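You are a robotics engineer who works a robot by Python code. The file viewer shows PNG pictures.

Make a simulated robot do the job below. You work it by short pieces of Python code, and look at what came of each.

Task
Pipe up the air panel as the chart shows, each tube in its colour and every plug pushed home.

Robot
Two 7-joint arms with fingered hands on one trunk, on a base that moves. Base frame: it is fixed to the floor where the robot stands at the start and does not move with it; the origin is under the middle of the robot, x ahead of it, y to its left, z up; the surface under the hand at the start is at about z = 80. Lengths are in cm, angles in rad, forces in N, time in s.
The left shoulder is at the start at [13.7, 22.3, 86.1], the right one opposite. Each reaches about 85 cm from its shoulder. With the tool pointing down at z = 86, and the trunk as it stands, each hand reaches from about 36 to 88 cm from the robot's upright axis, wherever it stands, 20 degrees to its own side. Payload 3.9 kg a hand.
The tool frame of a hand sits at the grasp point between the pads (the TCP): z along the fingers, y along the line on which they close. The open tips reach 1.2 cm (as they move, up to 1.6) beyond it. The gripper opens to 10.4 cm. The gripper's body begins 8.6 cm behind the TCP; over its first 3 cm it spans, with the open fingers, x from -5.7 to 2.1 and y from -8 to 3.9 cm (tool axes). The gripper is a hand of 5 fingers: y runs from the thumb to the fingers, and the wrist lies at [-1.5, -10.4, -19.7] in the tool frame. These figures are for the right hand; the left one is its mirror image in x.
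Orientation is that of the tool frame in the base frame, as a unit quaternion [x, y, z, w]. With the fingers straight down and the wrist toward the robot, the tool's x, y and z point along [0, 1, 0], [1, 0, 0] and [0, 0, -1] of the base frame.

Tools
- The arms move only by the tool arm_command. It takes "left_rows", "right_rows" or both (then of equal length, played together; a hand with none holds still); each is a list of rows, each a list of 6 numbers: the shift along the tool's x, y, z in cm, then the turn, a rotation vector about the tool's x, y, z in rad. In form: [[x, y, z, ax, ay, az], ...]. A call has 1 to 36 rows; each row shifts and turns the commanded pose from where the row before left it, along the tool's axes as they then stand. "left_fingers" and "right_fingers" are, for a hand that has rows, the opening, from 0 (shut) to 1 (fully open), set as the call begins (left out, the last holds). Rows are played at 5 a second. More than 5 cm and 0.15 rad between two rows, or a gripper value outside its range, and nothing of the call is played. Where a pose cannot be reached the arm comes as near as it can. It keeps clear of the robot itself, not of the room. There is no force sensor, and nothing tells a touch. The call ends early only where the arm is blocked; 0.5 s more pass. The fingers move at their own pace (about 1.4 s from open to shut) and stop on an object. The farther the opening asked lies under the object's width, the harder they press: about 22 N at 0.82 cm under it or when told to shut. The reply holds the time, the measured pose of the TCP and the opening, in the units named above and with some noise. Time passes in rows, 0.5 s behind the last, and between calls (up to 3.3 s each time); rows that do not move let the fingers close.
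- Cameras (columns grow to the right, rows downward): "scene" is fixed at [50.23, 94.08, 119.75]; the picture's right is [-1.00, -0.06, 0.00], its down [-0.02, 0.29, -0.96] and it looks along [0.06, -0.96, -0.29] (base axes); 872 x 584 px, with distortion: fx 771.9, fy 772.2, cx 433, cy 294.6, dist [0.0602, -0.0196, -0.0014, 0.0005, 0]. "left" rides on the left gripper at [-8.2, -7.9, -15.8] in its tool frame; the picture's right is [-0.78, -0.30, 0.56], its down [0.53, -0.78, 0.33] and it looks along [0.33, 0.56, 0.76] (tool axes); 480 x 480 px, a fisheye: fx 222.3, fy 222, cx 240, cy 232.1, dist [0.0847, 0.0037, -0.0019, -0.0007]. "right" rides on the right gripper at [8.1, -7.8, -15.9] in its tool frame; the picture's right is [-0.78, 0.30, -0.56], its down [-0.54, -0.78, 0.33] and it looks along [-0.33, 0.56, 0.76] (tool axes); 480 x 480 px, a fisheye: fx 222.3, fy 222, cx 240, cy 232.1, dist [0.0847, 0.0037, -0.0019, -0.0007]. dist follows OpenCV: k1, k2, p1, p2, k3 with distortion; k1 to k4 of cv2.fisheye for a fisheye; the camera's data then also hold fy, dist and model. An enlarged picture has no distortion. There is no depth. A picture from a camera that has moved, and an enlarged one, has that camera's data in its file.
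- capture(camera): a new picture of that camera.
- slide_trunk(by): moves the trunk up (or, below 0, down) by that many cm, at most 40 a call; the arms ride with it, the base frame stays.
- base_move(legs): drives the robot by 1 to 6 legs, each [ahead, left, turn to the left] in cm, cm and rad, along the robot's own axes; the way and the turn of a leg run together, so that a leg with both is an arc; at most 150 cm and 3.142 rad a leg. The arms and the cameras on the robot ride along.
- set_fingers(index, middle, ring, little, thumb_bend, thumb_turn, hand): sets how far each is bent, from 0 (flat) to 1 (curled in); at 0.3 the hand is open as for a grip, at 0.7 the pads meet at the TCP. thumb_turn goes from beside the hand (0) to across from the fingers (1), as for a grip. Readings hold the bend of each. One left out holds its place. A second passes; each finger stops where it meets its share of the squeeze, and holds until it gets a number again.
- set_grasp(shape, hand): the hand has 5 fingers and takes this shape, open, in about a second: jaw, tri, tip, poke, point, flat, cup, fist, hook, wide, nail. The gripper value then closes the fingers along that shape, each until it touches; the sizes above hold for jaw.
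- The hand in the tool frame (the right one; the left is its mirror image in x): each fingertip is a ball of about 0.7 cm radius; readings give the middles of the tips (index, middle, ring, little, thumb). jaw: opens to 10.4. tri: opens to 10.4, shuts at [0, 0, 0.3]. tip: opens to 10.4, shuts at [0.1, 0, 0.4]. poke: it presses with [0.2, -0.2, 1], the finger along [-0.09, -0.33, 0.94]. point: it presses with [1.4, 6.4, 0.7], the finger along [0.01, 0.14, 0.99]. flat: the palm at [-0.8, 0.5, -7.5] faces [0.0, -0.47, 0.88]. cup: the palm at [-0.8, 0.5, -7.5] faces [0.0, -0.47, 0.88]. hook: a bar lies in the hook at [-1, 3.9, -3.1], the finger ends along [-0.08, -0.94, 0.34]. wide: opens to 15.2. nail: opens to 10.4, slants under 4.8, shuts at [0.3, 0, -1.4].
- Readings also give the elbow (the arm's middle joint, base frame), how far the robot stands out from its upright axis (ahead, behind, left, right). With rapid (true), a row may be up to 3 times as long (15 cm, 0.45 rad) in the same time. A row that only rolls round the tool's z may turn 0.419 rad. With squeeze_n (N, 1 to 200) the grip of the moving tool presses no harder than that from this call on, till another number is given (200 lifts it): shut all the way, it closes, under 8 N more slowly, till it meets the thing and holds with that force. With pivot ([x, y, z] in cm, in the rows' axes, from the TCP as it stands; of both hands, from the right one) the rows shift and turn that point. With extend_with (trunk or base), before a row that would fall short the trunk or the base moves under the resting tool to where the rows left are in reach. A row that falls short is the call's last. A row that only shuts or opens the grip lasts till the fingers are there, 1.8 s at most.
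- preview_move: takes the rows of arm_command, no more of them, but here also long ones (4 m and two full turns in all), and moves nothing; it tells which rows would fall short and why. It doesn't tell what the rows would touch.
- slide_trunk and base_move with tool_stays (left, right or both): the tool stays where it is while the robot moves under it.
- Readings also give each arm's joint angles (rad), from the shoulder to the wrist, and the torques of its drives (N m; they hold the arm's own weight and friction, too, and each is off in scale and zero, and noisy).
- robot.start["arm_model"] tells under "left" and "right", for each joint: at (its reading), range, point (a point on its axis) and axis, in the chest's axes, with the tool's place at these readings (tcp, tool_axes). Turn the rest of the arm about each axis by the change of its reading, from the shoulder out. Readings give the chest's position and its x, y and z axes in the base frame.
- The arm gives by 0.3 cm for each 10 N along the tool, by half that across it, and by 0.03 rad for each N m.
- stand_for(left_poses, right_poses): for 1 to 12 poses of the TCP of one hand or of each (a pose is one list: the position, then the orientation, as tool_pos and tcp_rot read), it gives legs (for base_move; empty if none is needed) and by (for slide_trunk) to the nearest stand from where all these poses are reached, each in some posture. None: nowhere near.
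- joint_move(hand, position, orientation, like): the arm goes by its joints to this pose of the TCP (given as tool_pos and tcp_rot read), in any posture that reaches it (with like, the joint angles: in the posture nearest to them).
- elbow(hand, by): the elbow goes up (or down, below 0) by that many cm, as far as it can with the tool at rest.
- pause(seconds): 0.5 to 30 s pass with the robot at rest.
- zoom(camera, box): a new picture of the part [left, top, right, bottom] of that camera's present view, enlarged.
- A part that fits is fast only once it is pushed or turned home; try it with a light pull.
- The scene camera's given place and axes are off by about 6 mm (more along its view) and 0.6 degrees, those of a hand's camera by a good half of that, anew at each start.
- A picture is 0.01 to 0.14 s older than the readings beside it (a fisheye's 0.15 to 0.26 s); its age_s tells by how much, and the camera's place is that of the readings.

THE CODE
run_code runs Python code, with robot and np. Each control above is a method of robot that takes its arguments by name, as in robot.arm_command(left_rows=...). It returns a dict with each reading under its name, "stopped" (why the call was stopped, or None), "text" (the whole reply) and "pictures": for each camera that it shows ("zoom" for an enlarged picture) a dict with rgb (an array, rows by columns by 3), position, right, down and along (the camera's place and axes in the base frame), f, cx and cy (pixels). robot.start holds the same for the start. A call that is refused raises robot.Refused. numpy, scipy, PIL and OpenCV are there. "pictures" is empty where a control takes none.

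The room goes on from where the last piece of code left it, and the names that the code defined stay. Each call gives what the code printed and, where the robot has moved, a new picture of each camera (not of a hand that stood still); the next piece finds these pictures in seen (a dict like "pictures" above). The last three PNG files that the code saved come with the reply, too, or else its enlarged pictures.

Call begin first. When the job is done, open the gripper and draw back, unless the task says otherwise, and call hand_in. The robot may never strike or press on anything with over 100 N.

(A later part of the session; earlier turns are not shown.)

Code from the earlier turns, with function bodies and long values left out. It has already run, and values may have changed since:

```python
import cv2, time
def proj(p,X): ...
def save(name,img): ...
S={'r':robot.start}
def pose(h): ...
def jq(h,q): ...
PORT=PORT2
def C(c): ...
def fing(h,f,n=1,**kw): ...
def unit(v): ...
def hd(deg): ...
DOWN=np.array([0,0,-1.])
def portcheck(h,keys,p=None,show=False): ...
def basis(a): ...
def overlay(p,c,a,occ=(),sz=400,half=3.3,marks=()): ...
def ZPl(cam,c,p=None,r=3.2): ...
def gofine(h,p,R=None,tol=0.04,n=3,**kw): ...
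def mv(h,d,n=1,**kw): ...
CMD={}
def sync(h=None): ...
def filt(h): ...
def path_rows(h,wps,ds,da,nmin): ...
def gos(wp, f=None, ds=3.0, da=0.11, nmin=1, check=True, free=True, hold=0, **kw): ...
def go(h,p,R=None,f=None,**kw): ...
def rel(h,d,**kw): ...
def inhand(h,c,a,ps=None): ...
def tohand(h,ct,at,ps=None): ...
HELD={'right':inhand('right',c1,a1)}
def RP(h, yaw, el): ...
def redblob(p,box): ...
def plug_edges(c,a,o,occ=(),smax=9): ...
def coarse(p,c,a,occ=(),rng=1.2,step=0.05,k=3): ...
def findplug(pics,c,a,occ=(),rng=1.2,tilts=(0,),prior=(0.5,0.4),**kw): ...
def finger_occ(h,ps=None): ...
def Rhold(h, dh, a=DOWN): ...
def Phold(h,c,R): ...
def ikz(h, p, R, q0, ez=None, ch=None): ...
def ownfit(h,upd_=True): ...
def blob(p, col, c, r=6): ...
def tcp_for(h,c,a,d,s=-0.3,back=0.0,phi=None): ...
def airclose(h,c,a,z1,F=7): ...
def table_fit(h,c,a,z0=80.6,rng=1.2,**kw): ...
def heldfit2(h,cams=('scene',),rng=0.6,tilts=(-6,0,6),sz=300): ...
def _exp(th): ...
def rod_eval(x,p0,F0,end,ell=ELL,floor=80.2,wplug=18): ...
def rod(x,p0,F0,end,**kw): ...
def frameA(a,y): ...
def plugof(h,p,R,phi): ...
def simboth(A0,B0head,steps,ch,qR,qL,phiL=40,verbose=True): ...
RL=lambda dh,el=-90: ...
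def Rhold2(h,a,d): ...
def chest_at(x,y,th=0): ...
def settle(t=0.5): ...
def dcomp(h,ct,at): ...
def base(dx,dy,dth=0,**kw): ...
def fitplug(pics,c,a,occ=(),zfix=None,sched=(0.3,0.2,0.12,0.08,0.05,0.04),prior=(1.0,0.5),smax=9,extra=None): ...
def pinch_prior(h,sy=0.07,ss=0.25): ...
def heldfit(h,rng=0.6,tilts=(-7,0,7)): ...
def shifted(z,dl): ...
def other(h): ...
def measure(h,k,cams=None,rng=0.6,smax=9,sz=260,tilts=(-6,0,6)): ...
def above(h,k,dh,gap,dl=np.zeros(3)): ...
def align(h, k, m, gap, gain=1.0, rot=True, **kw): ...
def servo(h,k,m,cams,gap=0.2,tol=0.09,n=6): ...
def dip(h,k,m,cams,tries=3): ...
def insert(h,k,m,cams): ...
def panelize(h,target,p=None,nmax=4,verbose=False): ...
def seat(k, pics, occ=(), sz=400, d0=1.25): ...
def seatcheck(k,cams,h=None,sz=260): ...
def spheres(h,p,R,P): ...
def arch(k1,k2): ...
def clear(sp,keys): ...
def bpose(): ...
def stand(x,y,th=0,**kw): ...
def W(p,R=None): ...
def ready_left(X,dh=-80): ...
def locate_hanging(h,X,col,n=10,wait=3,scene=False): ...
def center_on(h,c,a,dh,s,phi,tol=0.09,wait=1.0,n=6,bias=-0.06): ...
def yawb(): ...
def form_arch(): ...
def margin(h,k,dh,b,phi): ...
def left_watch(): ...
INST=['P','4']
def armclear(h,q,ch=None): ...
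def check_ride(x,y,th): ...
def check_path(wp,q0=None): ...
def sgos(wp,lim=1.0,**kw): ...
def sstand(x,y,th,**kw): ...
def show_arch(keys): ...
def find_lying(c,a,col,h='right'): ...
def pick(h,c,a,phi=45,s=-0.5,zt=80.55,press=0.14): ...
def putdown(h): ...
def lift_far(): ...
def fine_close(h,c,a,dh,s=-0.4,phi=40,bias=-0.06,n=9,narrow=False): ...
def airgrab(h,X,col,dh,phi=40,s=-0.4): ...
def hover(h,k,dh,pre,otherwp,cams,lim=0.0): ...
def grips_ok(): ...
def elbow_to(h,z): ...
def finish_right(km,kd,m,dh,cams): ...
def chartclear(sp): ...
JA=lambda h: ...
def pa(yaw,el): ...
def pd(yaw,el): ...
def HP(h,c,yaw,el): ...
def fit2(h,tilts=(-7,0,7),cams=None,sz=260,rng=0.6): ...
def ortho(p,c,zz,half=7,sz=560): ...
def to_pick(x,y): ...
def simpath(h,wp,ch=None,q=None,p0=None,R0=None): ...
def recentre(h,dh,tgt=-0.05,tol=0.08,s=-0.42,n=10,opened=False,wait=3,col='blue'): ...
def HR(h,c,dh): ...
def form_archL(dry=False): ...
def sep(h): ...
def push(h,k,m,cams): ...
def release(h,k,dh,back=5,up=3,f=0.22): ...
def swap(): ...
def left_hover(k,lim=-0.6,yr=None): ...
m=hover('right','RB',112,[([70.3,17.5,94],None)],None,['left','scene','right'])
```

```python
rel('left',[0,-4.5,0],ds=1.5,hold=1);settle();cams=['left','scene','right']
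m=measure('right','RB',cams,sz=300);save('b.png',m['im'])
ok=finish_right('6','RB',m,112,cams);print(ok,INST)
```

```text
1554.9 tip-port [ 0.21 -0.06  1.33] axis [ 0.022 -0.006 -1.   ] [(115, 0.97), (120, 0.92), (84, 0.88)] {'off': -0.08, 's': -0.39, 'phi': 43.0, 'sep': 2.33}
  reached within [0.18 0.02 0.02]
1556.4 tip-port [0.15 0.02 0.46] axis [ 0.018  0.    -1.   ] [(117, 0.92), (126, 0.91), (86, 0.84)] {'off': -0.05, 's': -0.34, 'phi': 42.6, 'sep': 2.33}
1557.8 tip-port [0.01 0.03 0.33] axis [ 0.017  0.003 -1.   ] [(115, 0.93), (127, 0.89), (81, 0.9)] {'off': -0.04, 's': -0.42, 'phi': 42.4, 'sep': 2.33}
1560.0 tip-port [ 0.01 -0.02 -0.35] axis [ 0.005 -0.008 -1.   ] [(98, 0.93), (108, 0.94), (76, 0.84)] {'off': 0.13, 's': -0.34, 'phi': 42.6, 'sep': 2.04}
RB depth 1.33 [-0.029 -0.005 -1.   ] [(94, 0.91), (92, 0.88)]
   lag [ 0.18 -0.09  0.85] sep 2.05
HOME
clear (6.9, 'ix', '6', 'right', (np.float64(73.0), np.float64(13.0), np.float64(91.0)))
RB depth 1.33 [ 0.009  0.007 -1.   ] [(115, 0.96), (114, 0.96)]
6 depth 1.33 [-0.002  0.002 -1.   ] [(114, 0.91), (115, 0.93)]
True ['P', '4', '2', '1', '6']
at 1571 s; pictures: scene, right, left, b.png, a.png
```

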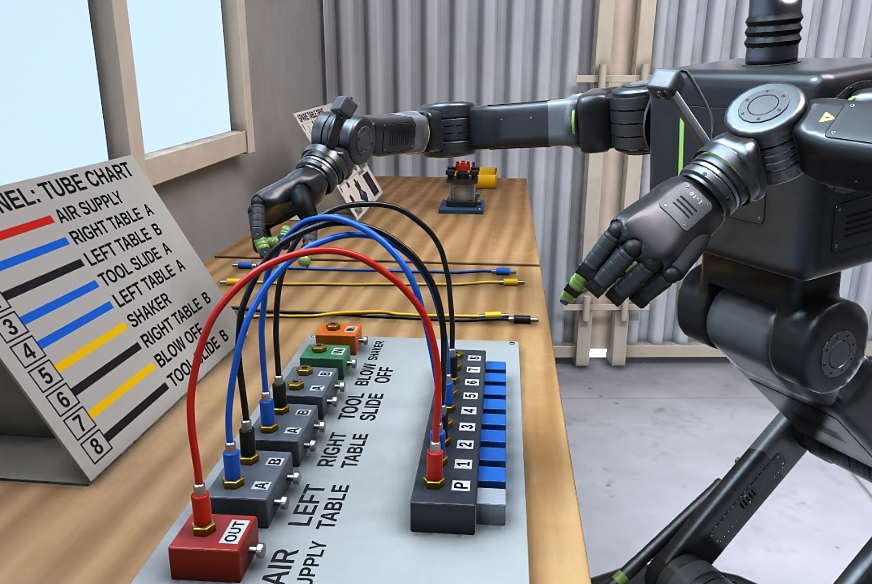

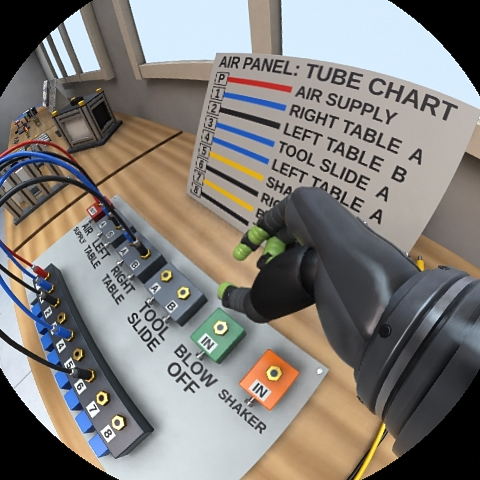

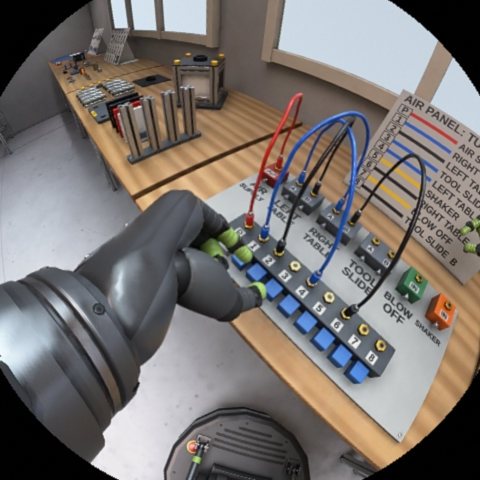

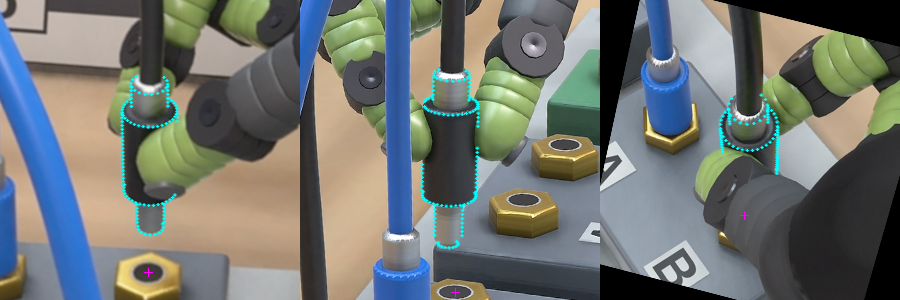

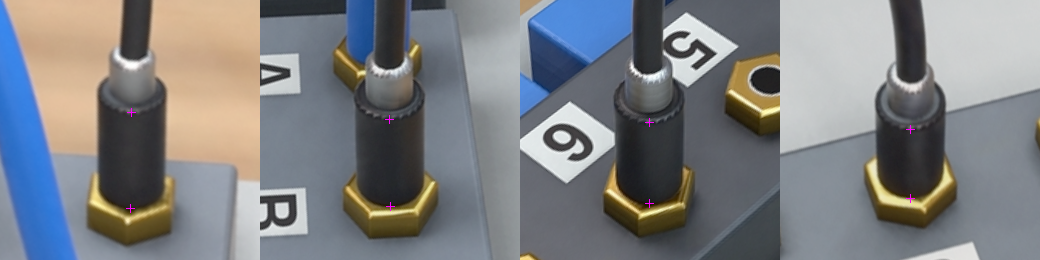

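```python
to_pick(22,-26)
c,a=find_lying([95.4,-49.6,80.58],hd(0),'blue');assert np.linalg.norm(c[:2]-[95.4,-49.6])<1.2
print(pick('right',c,a,press=0.22))
```

```text
clear (12.5, 'ix', '2', 'left', (np.float64(39.0), np.float64(26.0), np.float64(99.0)))
ride clear (9.2, 'ix', '2', 'left', np.float64(1.0))
base [21.81, -26.15, 0.003] []
right [ 84.22 -51.82  99.97] z [ 0.633 -0.112 -0.766] y [ 0.174  0.985 -0.   ] w 2.32 q [1.564, 0.991, -1.265, 1.574, 1.634, -0.885, -1.094]
clear (64.5, 'ix', '6', 'right', (np.float64(85.0), np.float64(-51.0), np.float64(98.0)))
[ 94.926 -49.334  80.582] [ 1.    -0.005 -0.003] [(131, 0.95)]
hover [ 94.824 -49.375  80.671] [ 1.    -0.003 -0.006] [(125, 0.92)]
down [-0.004  0.014  0.197] [-0.242 -0.218  0.933] [(105, 0.9)] {'off': 0.15, 's': -0.57, 'phi': 44.7, 'sep': 3.97}
right 1590.7 [-0.15 -0.    0.68] [-0.71  0.    0.7 ] [(85, 0.98)] {'off': 0.05, 's': -0.33, 'phi': 45.4, 'sep': 2.19}
{'off': 0.05, 's': -0.33, 'phi': 45.4, 'sep': 2.19}
at 1591 s; pictures: scene, right, left, a.png
```

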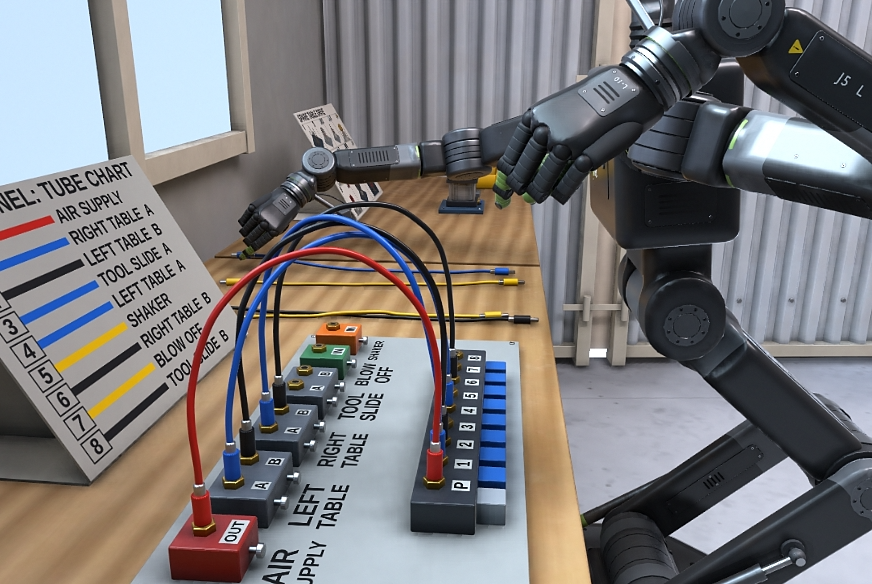

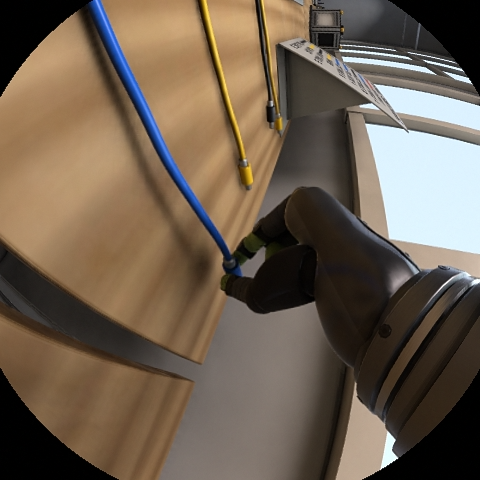

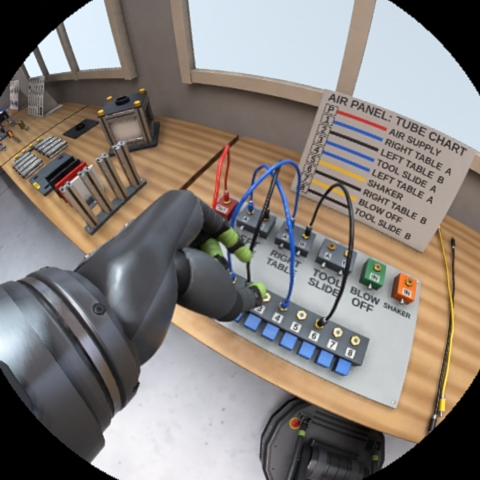

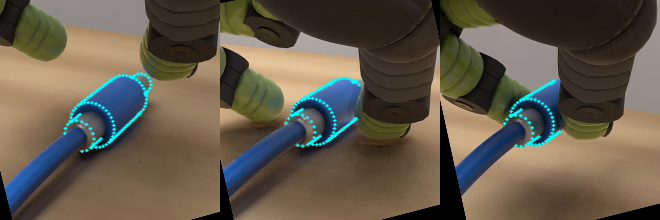

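```python
X=lift_far();settle(8);im,_=heldfit('right');save('b.png',im)
ok=airgrab('left',X,'blue',-80);print(ok)
```

```text
base [9.14, -38.14, -0.002] []
right [ 62.41 -48.06 142.84] z [ 0.794 -0.463  0.395] y [0.502 0.865 0.005] w 0.41 q [1.813, 0.382, -0.846, 1.892, 0.208, -1.367, -0.887]
clear (11.1, 'ix', '6', 'left', (np.float64(47.0), np.float64(2.0), np.float64(106.0)))
left [ 59.01 -34.44  95.13] z [ 0.111 -0.63  -0.769] y [0.985 0.17  0.003] w 2.55 q [1.443, 0.78, -1.379, 2.121, 0.757, -1.063, 1.88]
right 1621.4 [-0.06  0.05  0.86] [-0.72  0.01  0.7 ] [(82, 0.72)] {'off': 0.24, 's': -0.38, 'phi': 45.8, 'sep': 2.35}
1622.4 [ 61.54 -47.05  92.99] moving 0.00 [(136, 0.96)]
near [ 61.365 -47.339  92.791] [(128, 0.95)]
off d,y,z -0.26 0.39 0.02 moving 0.26 [(125, 0.95)]
off d,y,z -0.26 0.43 -0.01 moving 0.02 [(125, 0.97)]
off d,y,z -0.26 0.01 -0.14 moving 0.02 [(125, 0.98)]
off d,y,z 0.13 0.07 0.06 moving 0.2 [(110, 0.97)]
off d,y,z 0.07 0.04 0.21 moving 0.01 [(109, 0.97)]
left 1638.4 [ 0.03 -0.07  0.5 ] [0.64 0.   0.77] [(91, 0.97)] {'off': -0.01, 's': -0.11, 'phi': 39.8, 'sep': 2.44}
left 1639.1 [-0.   -0.07  0.43] [0.64 0.   0.77] [(87, 0.97)] {'off': -0.03, 's': -0.04, 'phi': 39.8, 'sep': 2.16}
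right 1639.1 [-0.08  0.06  0.69] [-0.77 -0.03  0.64] [(72, 0.89)] {'off': 0.13, 's': -0.27, 'phi': 50.3, 'sep': 2.42}
GRIP True
True
at 1639 s; pictures: scene, right, left, b.png, a.png
```

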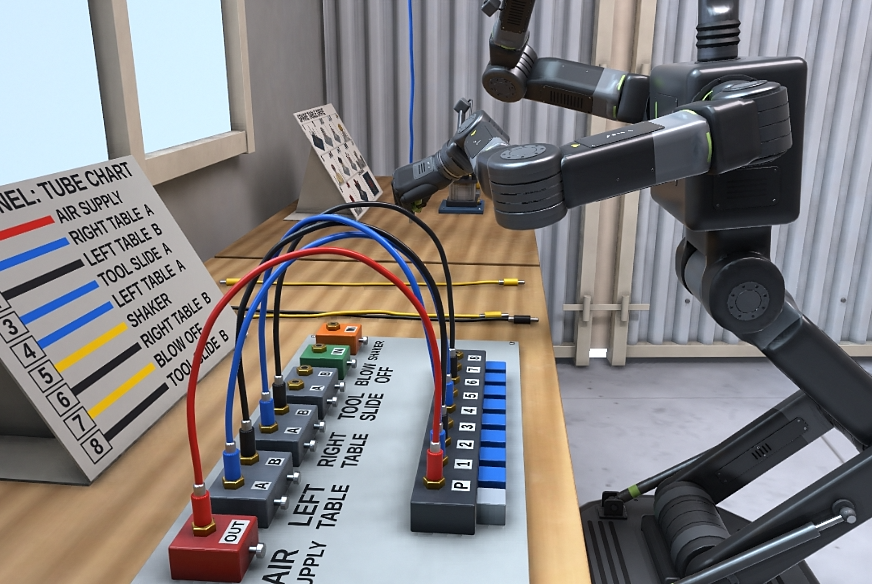

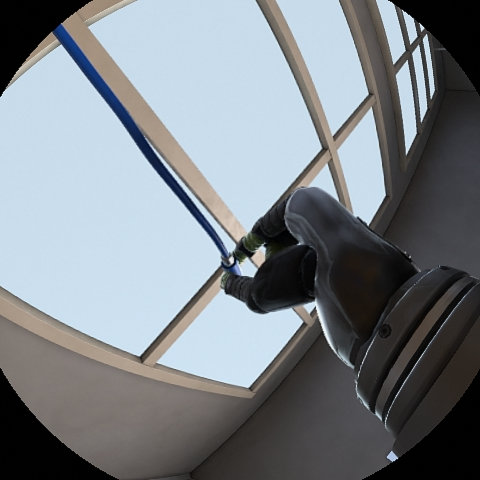

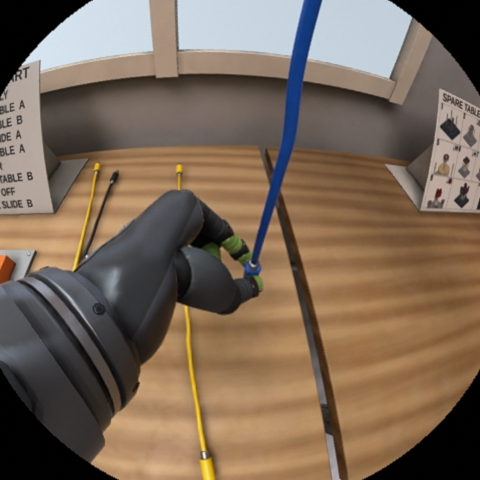

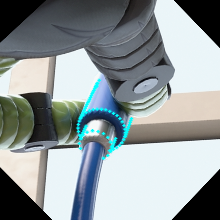

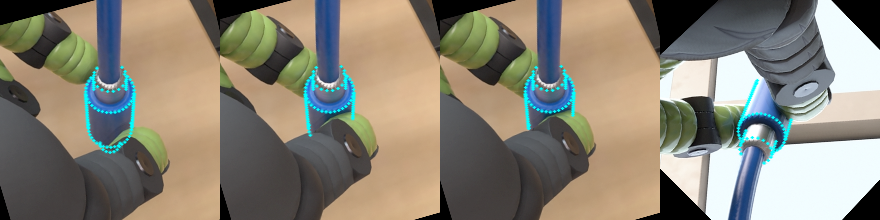

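```python
swap();ims=[heldfit(k)[0] for k in ('left','right')];save('b.png',np.hstack(ims))
d=recentre('right',47,tgt=-0.02,tol=0.07,wait=6,n=12);print(d,S['r']['right_fingertips'])
```

```text
length 50.199554299266666
right [ 73.06 -48.38 113.01] z [-0.004  0.769 -0.639] y [0.999 0.032 0.032] w 0.36 q [1.307, 0.237, -0.176, 1.347, 0.96, -1.543, 0.73]
left [ 63.2  -28.24 112.88] z [ 0.221 -0.6   -0.769] y [0.939 0.343 0.002] w 0.33 q [1.819, 0.787, -1.196, 1.92, 1.189, -1.335, 1.735]
2.2 2.42
ride clear (15.3, 'fore', '6', 'left', np.float64(0.67))
base [8.55, -24.89, 0.008] []
right elbow [38.7, -67.06, 113.07] [1.752, 0.703, -1.239, 1.347, 1.724, -0.909, 0.887]
0 2.2800000000000002 2.25
1 2.2800000000000002 2.25
2 2.26 2.25
right [ 61.84 -16.55  93.95] z [ 0.534  0.556 -0.637] y [ 0.738 -0.674  0.031] w 0.44 q [1.494, 0.195, -1.573, 1.888, 0.333, -1.651, 2.677]
left [ 62.92 -15.53 142.74] z [0.262 0.841 0.473] y [ 0.954 -0.3    0.003] w 0.35 q [2.569, 0.049, -1.962, 1.419, 0.553, -1.716, -0.279]
left 1665.6 [ 0.08 -0.11  0.6 ] [0.63 0.05 0.78] [(67, 0.76)] {'off': 0.02, 's': -0.22, 'phi': 39.1, 'sep': 2.26}
right 1665.6 [-0.04  0.07  0.81] [-0.71 -0.04  0.7 ] [(84, 0.96)] {'off': 0.22, 's': -0.33, 'phi': 45.3, 'sep': 2.25}
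1674.6 {'off': -0.75, 's': -0.71, 'phi': 48.6, 'sep': 4.76} y 0.95 moving 0.08 [(131, 0.94)]
1677.0 {'off': -0.2, 's': -0.23, 'phi': 48.6, 'sep': 4.76} y 0.57 moving 0.04 [(130, 0.94)]
1679.1 {'off': -0.1, 's': -0.5, 'phi': 48.6, 'sep': 4.76} y -0.05 moving 0.02 [(129, 0.96)]
1681.5 {'off': 0.04, 's': -0.51, 'phi': 48.8, 'sep': 3.66} y 0.14 moving 0.01 [(106, 0.92)]
right 1682.9 [-0.27 -0.02  0.55] [-0.76 -0.03  0.65] [(85, 0.98)] {'off': -0.11, 's': -0.32, 'phi': 49.5, 'sep': 2.38}
right 1683.9 [-0.37  0.09  0.46] [-0.76  0.06  0.65] [(82, 0.98)] {'off': -0.24, 's': -0.35, 'phi': 49.5, 'sep': 2.2}
{'off': -0.24, 's': -0.35, 'phi': 49.5, 'sep': 2.2} [[0.25, 1.15, 0.43], [-0.81, -0.17, -5.92], [-2.53, -0.51, -6.47], [-3.7, -0.52, -7.01], [-0.02, -1.05, 0.29]]
at 1684 s; pictures: scene, right, left, b.png, a.png
```

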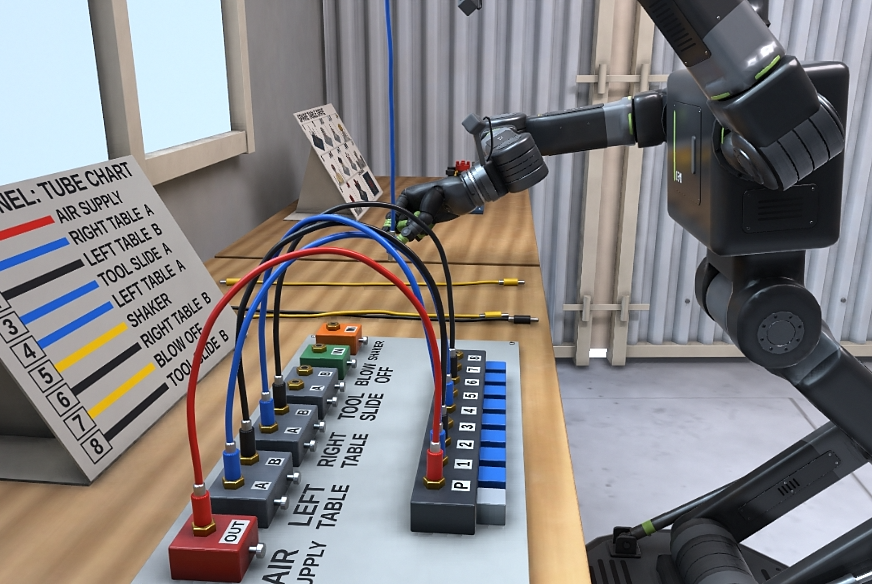

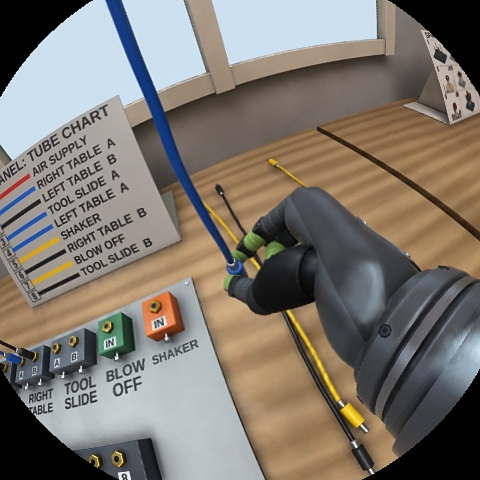

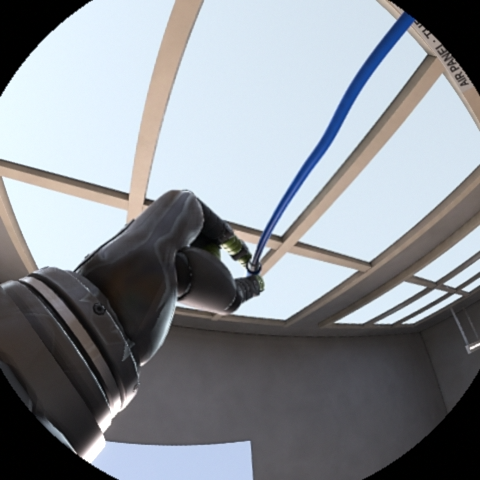

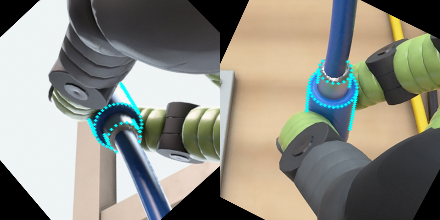

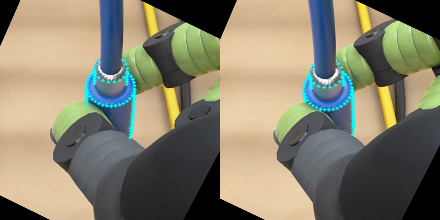

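```python
def regrip(h,dh,phi=43,tgt=0.02,wait=2,n=12):
    c,a=tohand(h,*HELD[h]);fing(h,0.3,2);del HELD[h]
    p,R=tcp_for(h,c,DOWN,hd(dh),s=-0.42,phi=phi,back=tgt);go(h,p,R,ds=0.5,da=0.05,hold=1);S['hang']=(c,DOWN);settle(wait)
    return recentre(h,dh,tgt=tgt,tol=0.07,n=n,opened=True)
d=regrip('right',47);print(d,S['r']['right_fingertips'])
```

```text
1691.5 {'off': 0.41, 's': -0.62, 'phi': 41.4, 'sep': 4.64} y 0.06 moving 0.06 [(123, 0.97)]
1693.8 {'off': 0.23, 's': -0.44, 'phi': 41.3, 'sep': 3.45} y -0.19 moving 0.01 [(96, 0.97)]
1695.9 {'off': -0.1, 's': -0.34, 'phi': 41.3, 'sep': 3.45} y 0.16 moving 0.01 [(109, 0.97)]
1698.1 {'off': 0.08, 's': -0.3, 'phi': 41.4, 'sep': 3.45} y -0.10 moving 0.04 [(98, 0.97)]
right 1699.6 [-0.04 -0.07  0.63] [-0.66 -0.01  0.75] [(89, 1.0)] {'off': 0.07, 's': -0.22, 'phi': 41.0, 'sep': 2.48}
right 1700.5 [-0.03 -0.11  0.53] [-0.66 -0.02  0.75] [(86, 1.0)] {'off': 0.01, 's': -0.13, 'phi': 41.5, 'sep': 2.16}
{'off': 0.01, 's': -0.13, 'phi': 41.5, 'sep': 2.16} [[0.02, 0.92, 0.39], [-0.79, -0.2, -5.82], [-2.51, -0.52, -6.51], [-3.72, -0.6, -7.03], [0.03, -1.24, 0.17]]
at 1701 s; pictures: scene, right, a.png
```

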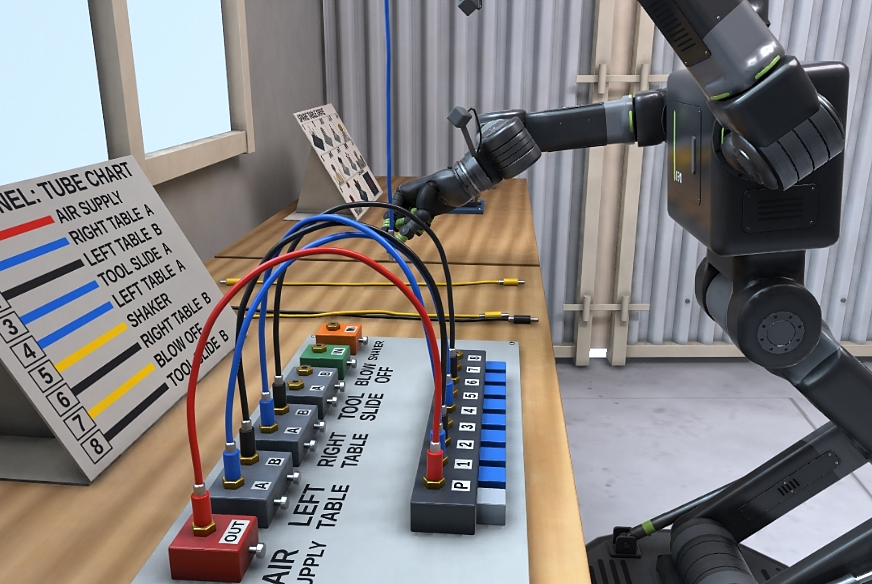

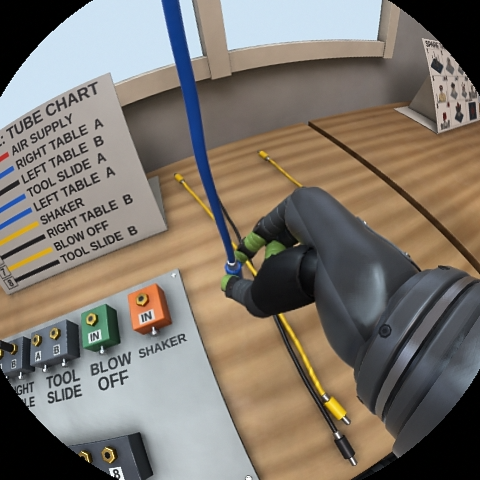

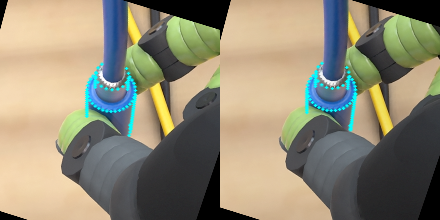

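```python
form_archL();grips_ok();sstand(10,-13,0.5);print(S['r']['right_elbow'])
m=left_hover('3')
```

```text
right [ 72.68 -34.19 112.9 ] z [-0.01   0.663 -0.749] y [0.999 0.042 0.024] w 0.82 q [1.773, 0.634, -1.201, 1.319, 1.592, -1.061, 0.901]
left [ 62.52 -14.31 112.87] z [ 0.165 -0.612 -0.773] y [ 0.947  0.318 -0.049] w 0.3 q [1.78, 0.787, -1.129, 1.89, 1.25, -1.372, 1.67]
left 1710.2 [-0.01 -0.07  0.56] [ 0.61 -0.02  0.79] [(85, 1.0)] {'off': 0.05, 's': -0.14, 'phi': 37.9, 'sep': 2.26}
right 1710.2 [-0.05 -0.08  0.42] [-0.63 -0.05  0.77] [(81, 0.99)] {'off': -0.08, 's': -0.07, 'phi': 39.2, 'sep': 2.09}
ride clear (7.0, 'ix', '6', 'left', np.float64(0.75))
base [10.03, -12.88, 0.503] []
[56.52, -33.18, 114.08]
clear (0.5, 'ix', '2', 'left', (np.float64(52.0), np.float64(23.0), np.float64(89.0)))
left [52.33 23.37 89.08] z [ 0.615 -0.019 -0.789] y [0.052 0.999 0.016] w 0.3 q [1.443, 0.595, -1.538, 2.039, 0.464, -1.733, 2.601]
right [69.93  9.35 99.92] z [-0.236  0.588 -0.774] y [0.903 0.427 0.049] w 0.82 q [1.587, 0.737, -1.332, 1.585, 1.264, -0.838, 1.194]
1718.5 tip-port [0.22 0.01 1.23] axis [ 0.012 -0.001 -1.   ] [(115, 0.94), (87, 0.97)] {'off': 0.16, 's': -0.43, 'phi': 37.3, 'sep': 2.26}
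at 1719 s; pictures: scene, right, left, b.png, a.png
```

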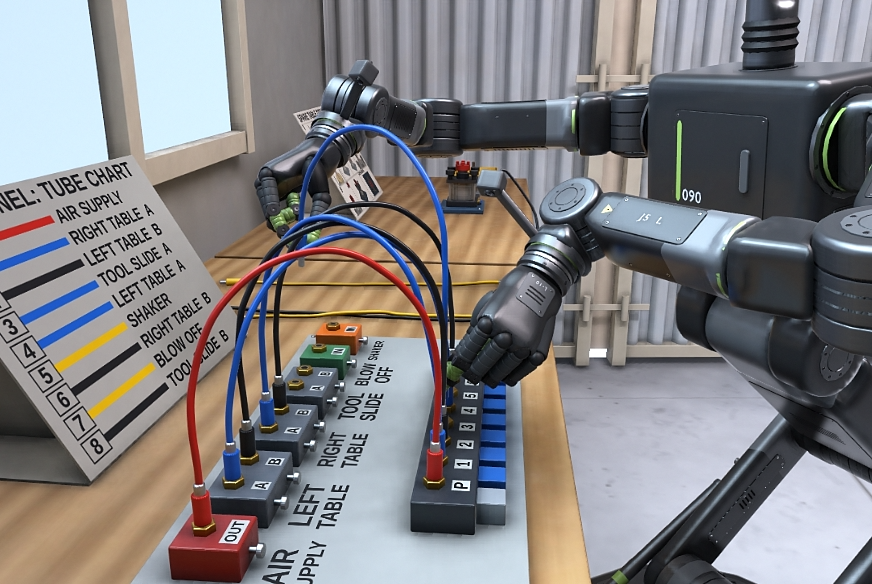

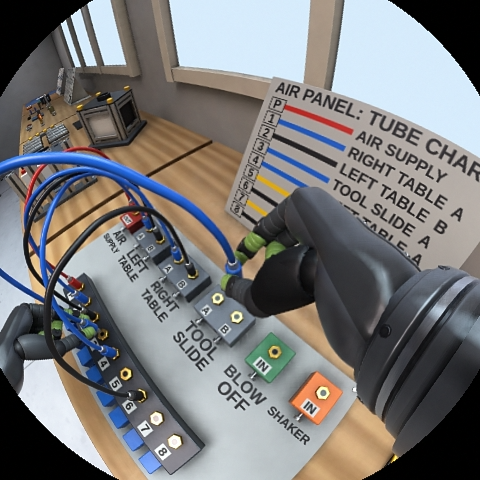

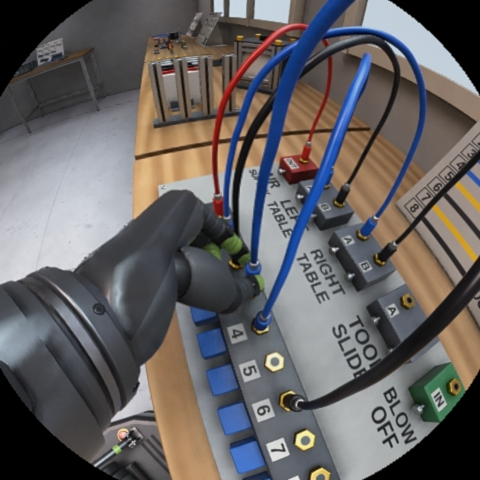

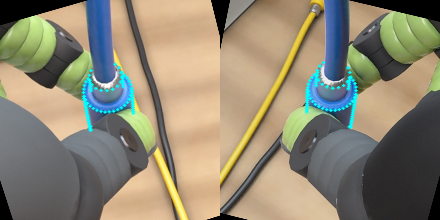

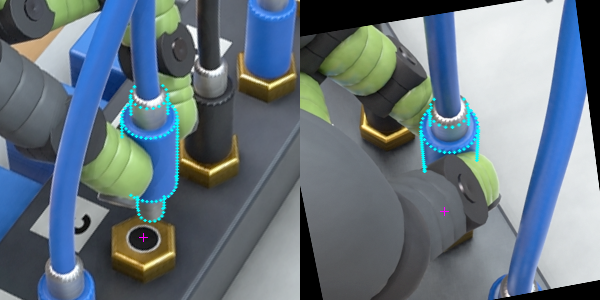

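```python
m,ok=insert('left','3',m,['right','left'])
```

```text
reached within [ 0.02  0.01 -0.09]
1720.1 tip-port [0.03 0.   0.56] axis [ 0.013 -0.    -1.   ] [(117, 0.96), (86, 0.94)] {'off': 0.24, 's': -0.12, 'phi': 37.2, 'sep': 2.26}
1721.5 tip-port [-0.1   0.09  0.07] axis [ 0.014 -0.001 -1.   ] [(114, 0.94), (84, 0.85)] {'off': -0.02, 's': -0.59, 'phi': 37.2, 'sep': 2.26}
1722.7 tip-port [ 0.03 -0.02  0.19] axis [ 0.013 -0.    -1.   ] [(113, 0.95), (84, 0.86)] {'off': 0.05, 's': -0.45, 'phi': 37.2, 'sep': 2.26}
1724.8 tip-port [ 0.01  0.   -0.28] axis [ 0.001  0.012 -1.   ] [(93, 0.94), (86, 0.93)] {'off': 0.09, 's': -0.33, 'phi': 37.9, 'sep': 2.26}
3 depth 1.24 [ 0.007 -0.017 -1.   ] [(93, 0.94), (88, 0.9)]
   lag [-0.04  0.02  0.58] sep 2.24
HOME
at 1729 s; pictures: scene, left, a.png
```

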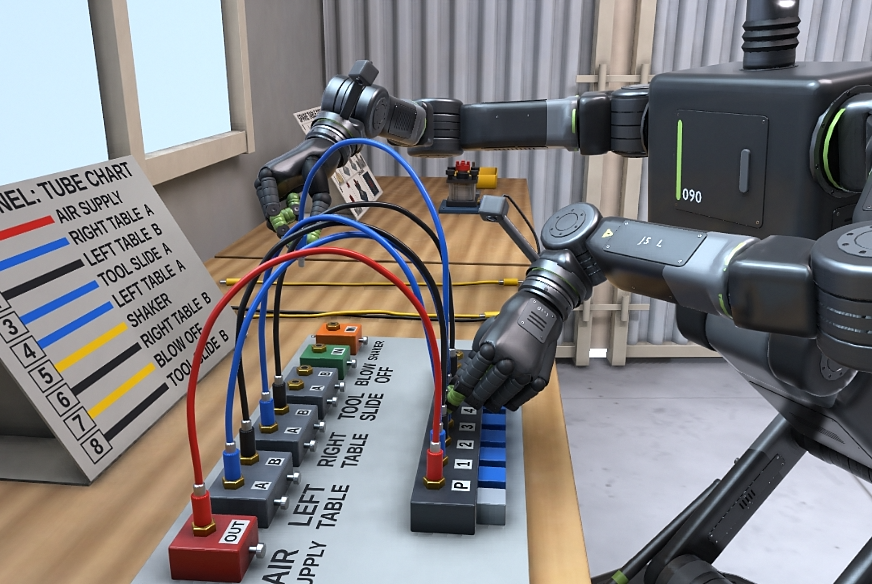

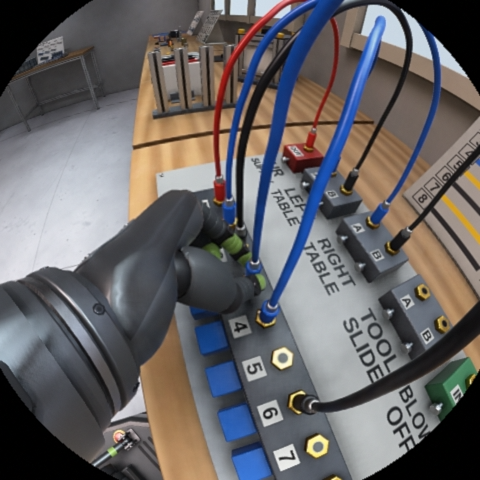

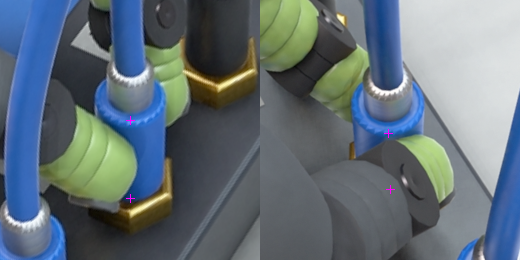

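```python
rel('left',[0,0,-0.8],ds=0.17,hold=2,free=False);settle();lag=pose('left')[0]-CMD['left']['p'];d,im=seatcheck('3',['right','left'],'left');print(lag)
rel('left',[0,0,max(lag[2]-0.05,0)],ds=0.3,hold=1,free=False)
release('left','3',-3,back=7,up=5,f=0.17);elbow_to('right',110);left_watch();grips_ok()
m=hover('right','TA',112,[([70.1,11.2,94],None)],None,['left','scene','right'])
```

```text
3 depth 1.31 [ 0.     0.008 -1.   ] [(92, 0.95), (87, 0.93)]
[-0.091 -0.033  0.93 ]
right elbow [56.69, -36.62, 108.64] [1.583, 0.737, -1.333, 1.581, 1.264, -0.834, 1.192]
right 1737.8 [-0.13 -0.14  0.53] [-0.65 -0.01  0.76] [(74, 0.99)] {'off': -0.06, 's': -0.2, 'phi': 40.4, 'sep': 2.11}
clear (4.5, 'ix', '6', 'right', (np.float64(70.0), np.float64(14.0), np.float64(89.0)))
left [39.66 28.63 99.03] z [ 0.576 -0.285 -0.766] y [ 0.444  0.896 -0.   ] w 1.71 q [1.56, 1.314, -1.33, 2.421, 0.855, -1.21, 2.065]
right [70.2  14.5  89.17] z [-0.234  0.606 -0.76 ] y [0.928 0.372 0.01 ] w 0.72 q [1.412, 0.576, -1.389, 1.421, 1.042, -0.684, 1.335]
1741.4 tip-port [-0.1   0.04  1.48] axis [-0.09  -0.014 -0.996] [(121, 0.98), (120, 0.88), (75, 0.97)] {'off': 0.02, 's': -0.36, 'phi': 39.4, 'sep': 2.15}
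at 1742 s; pictures: scene, right, left, b.png, a.png
```

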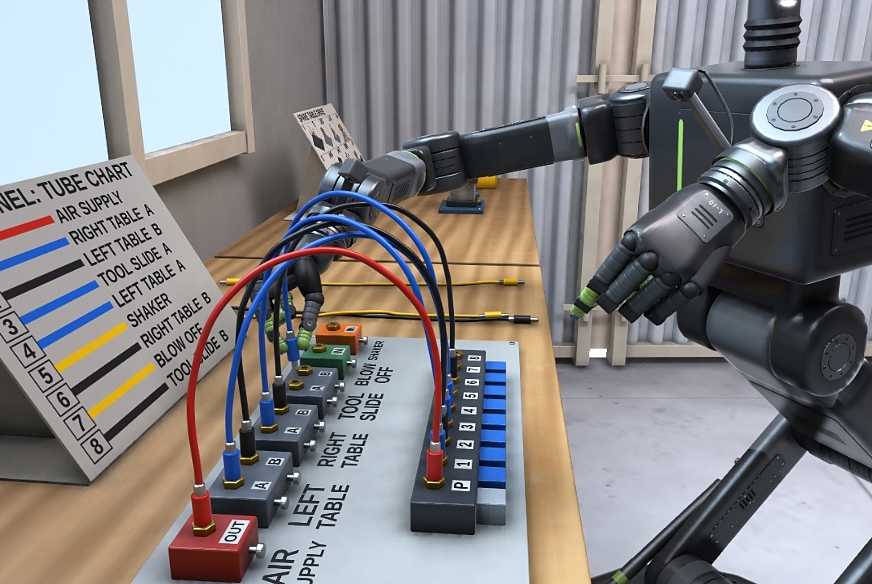

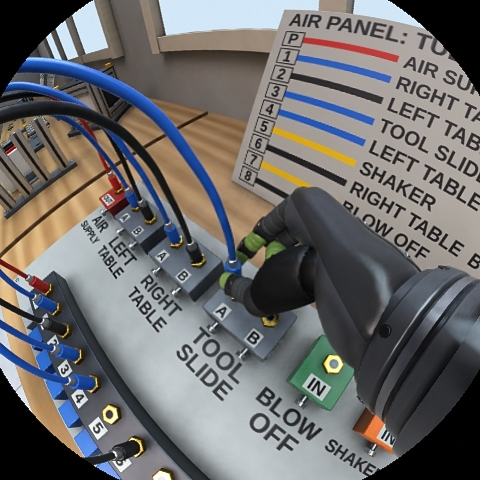

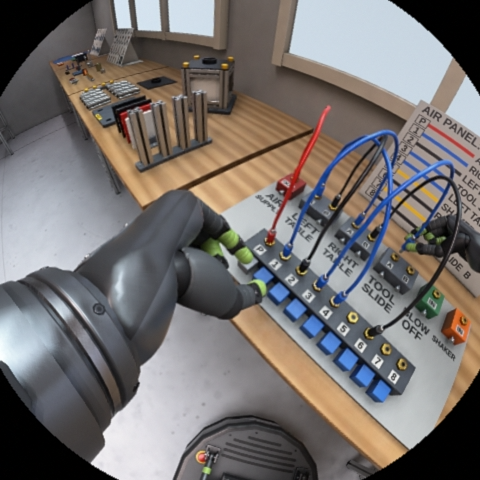

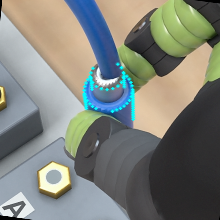

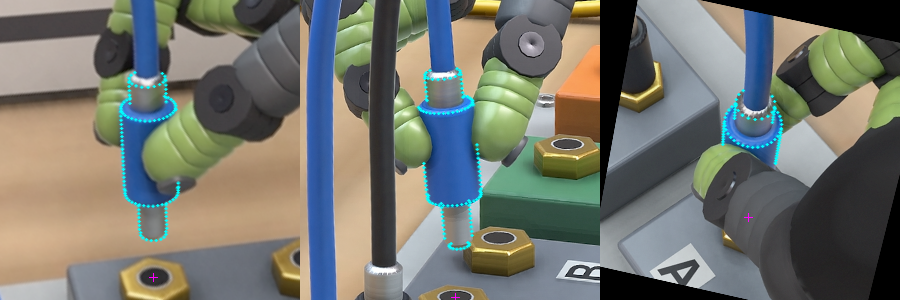

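```python
ok=finish_right('3','TA',m,112,['left','scene','right']);print(ok,INST)
```

```text
reached within [ 0.01 -0.12  0.09]
1743.1 tip-port [ 0.04 -0.11  0.43] axis [ 0.011  0.003 -1.   ] [(120, 0.97), (120, 0.9), (75, 0.93)] {'off': 0.0, 's': -0.42, 'phi': 39.3, 'sep': 2.15}
1744.5 tip-port [ 0.18 -0.09  0.22] axis [ 0.053  0.005 -0.999] [(116, 0.97), (116, 0.94), (80, 0.93)] {'off': -0.16, 's': -0.45, 'phi': 40.1, 'sep': 2.01}
1745.7 tip-port [0.04 0.02 0.19] axis [ 0.065  0.002 -0.998] [(119, 0.94), (119, 0.91), (78, 0.81)] {'off': -0.0, 's': -0.46, 'phi': 40.5, 'sep': 2.01}
views disagree [0.093, 0.123, 0.203]
1747.7 tip-port [-0.01 -0.03 -0.33] axis [ 0.048 -0.006 -0.999] [(99, 0.96), (100, 0.95), (69, 0.81)] {'off': -0.06, 's': -0.43, 'phi': 40.6, 'sep': 1.98}
TA depth 0.94 [ 0.035 -0.014 -0.999] [(95, 0.96), (94, 0.88)]
   lag [ 0.16 -0.08  1.06] sep 2.07
NOT home
False ['P', '4', '2', '1', '6']
at 1752 s; pictures: scene, right, a.png
```

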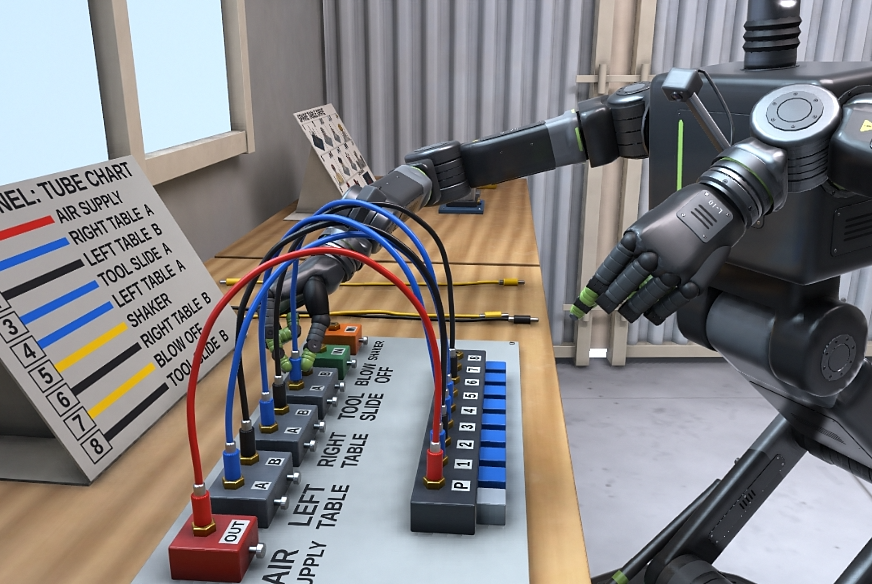

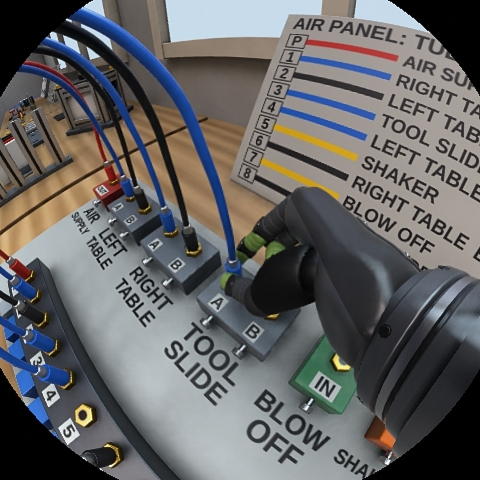

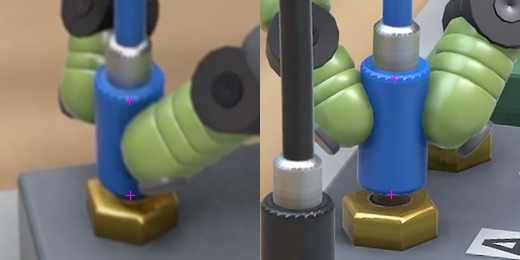

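```python
h='right';cams=['left','scene']
rel(h,[0.22,-0.05,0],ds=0.15,hold=2,free=False);settle();d,im=seatcheck('TA',cams,h);print(pose(h)[0]-CMD[h]['p'])
rel(h,[0,0,-1.1],ds=0.17,hold=2,free=False);settle();lag=pose(h)[0]-CMD[h]['p'];d,im=seatcheck('TA',cams,h);print(lag,sep(h))
rel(h,[0,0,max(lag[2]-0.05,0)],ds=0.3,hold=1,free=False);save('a.png',im)
```

```text
TA depth 0.92 [ 0.032 -0.014 -0.999] [(95, 0.97), (93, 0.9)]
[-0.217 -0.058  0.08 ]
TA depth 1.32 [ 0.03  -0.02  -0.999] [(96, 0.97), (95, 0.91)]
[-0.007 -0.068  0.77 ] 2.12
at 1757 s; pictures: scene, right, a.png
```

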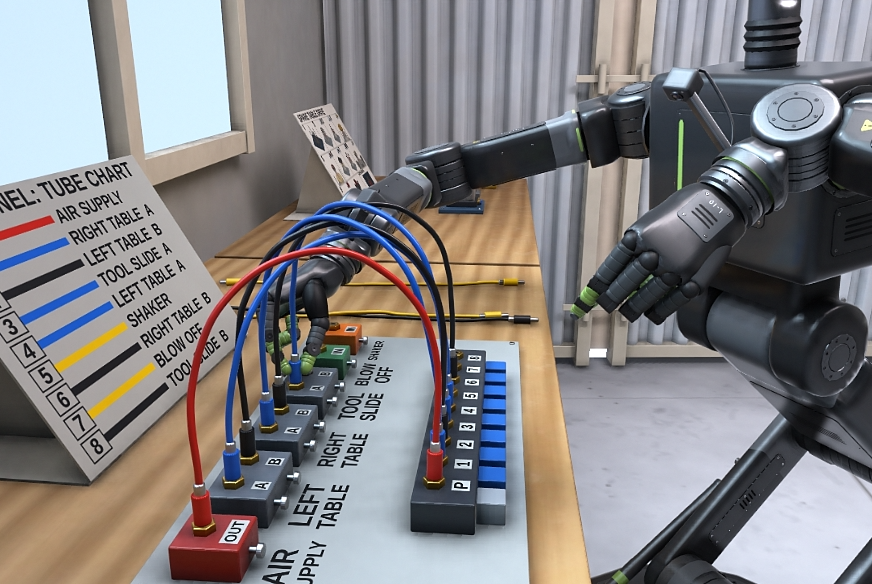

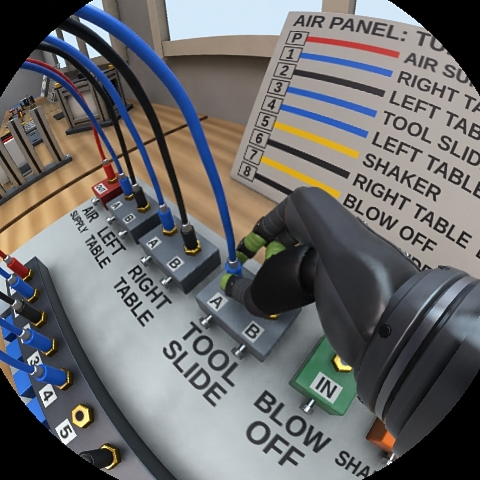

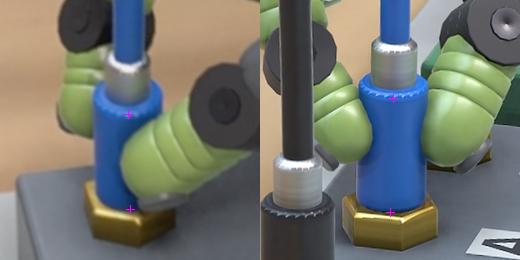

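```python
release('right','TA',112,back=6,up=3);INST.append('3')
sgos({'right':[(PORT['TA']+[3,-19,11],None)]},lim=-0.5,ds=2,hold=1);settle()
d1,i1=seatcheck('TA',['left','right']);d2,i2=seatcheck('3',['right','left']);save('c.png',np.hstack([i1,i2]))
sgos({'right':[(np.array([68,-22,108.]),None)]},ds=2.5,hold=1);settle()
p=C('right');save('a.png',p['rgb'])
def orthoW(p,x0,x1,y0,y1,zz=80.2,s=14):
    xs=np.arange(x0,x1,1/s);ys=np.arange(y1,y0,-1/s);U,V=np.meshgrid(xs,ys);X=np.stack([U,V,np.full_like(U,zz)],-1)
    uv=proj(p,X.reshape(-1,3)).reshape(len(ys),len(xs),2).astype(np.float32);im=cv2.remap(p['rgb'],uv[...,0],uv[...,1],cv2.INTER_LINEAR)
    for x in range(int(np.ceil(x0/5))*5,int(x1),5): cv2.putText(im,str(x),(int((x-x0)*s)-6,12),0,0.35,(255,0,255),1)
    for y in range(int(np.ceil(y0/5))*5,int(y1),5): cv2.putText(im,str(y),(0,int((y1-y)*s)+4),0,0.35,(255,0,255),1)
    return im
```

```text
clear (6.8, 'ix', '3', 'right', (np.float64(72.0), np.float64(7.0), np.float64(91.0)))
TA depth 1.31 [ 0.024 -0.013 -1.   ] [(115, 0.97), (112, 0.96)]
3 depth 1.34 [-0.006 -0.006 -1.   ] [(115, 0.97), (116, 0.97)]
clear (19.6, 'ix', '3', 'right', (np.float64(72.0), np.float64(-6.0), np.float64(97.0)))
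at 1768 s; pictures: scene, right, c.png, a.png
```

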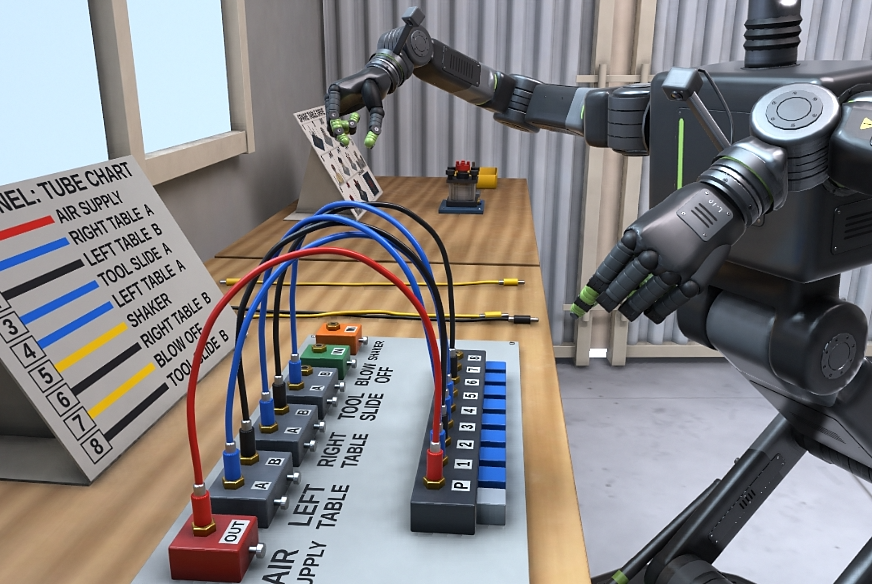

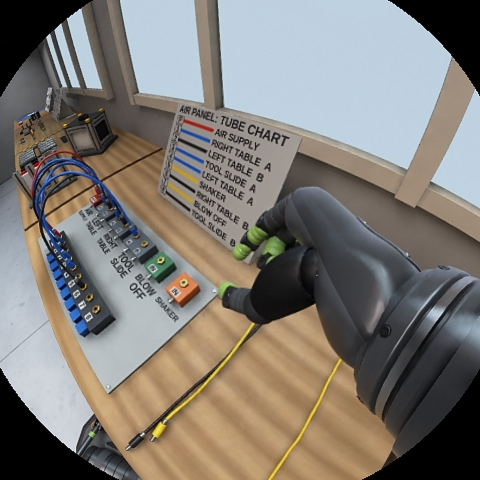

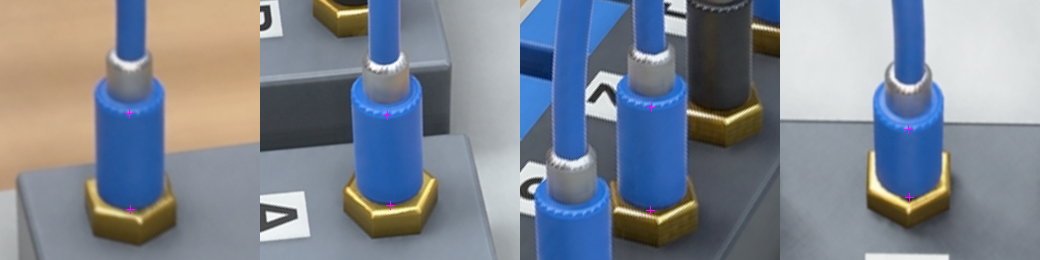

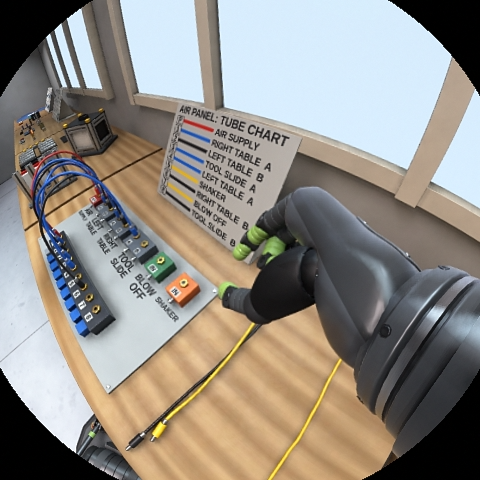

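```python
to_pick(22,0)
p=C('right');z=ZPl('right',[93,-20,80.5],r=12);save('a.png',orthoW(z,80,104,-32,-6,80.5,s=24))
```

```text
clear (13.0, 'ix', '1', 'left', (np.float64(38.0), np.float64(30.0), np.float64(99.0)))
ride clear (16.6, 'th', 'P', 'left', np.float64(1.0))
base [21.61, -0.02, -0.0] []
right [ 83.84 -25.92 100.04] z [ 0.633 -0.108 -0.767] y [0.171 0.985 0.003] w 2.23 q [1.583, 1.0, -1.262, 1.595, 1.641, -0.897, -1.086]
at 1777 s; pictures: scene, right, left, a.png
```

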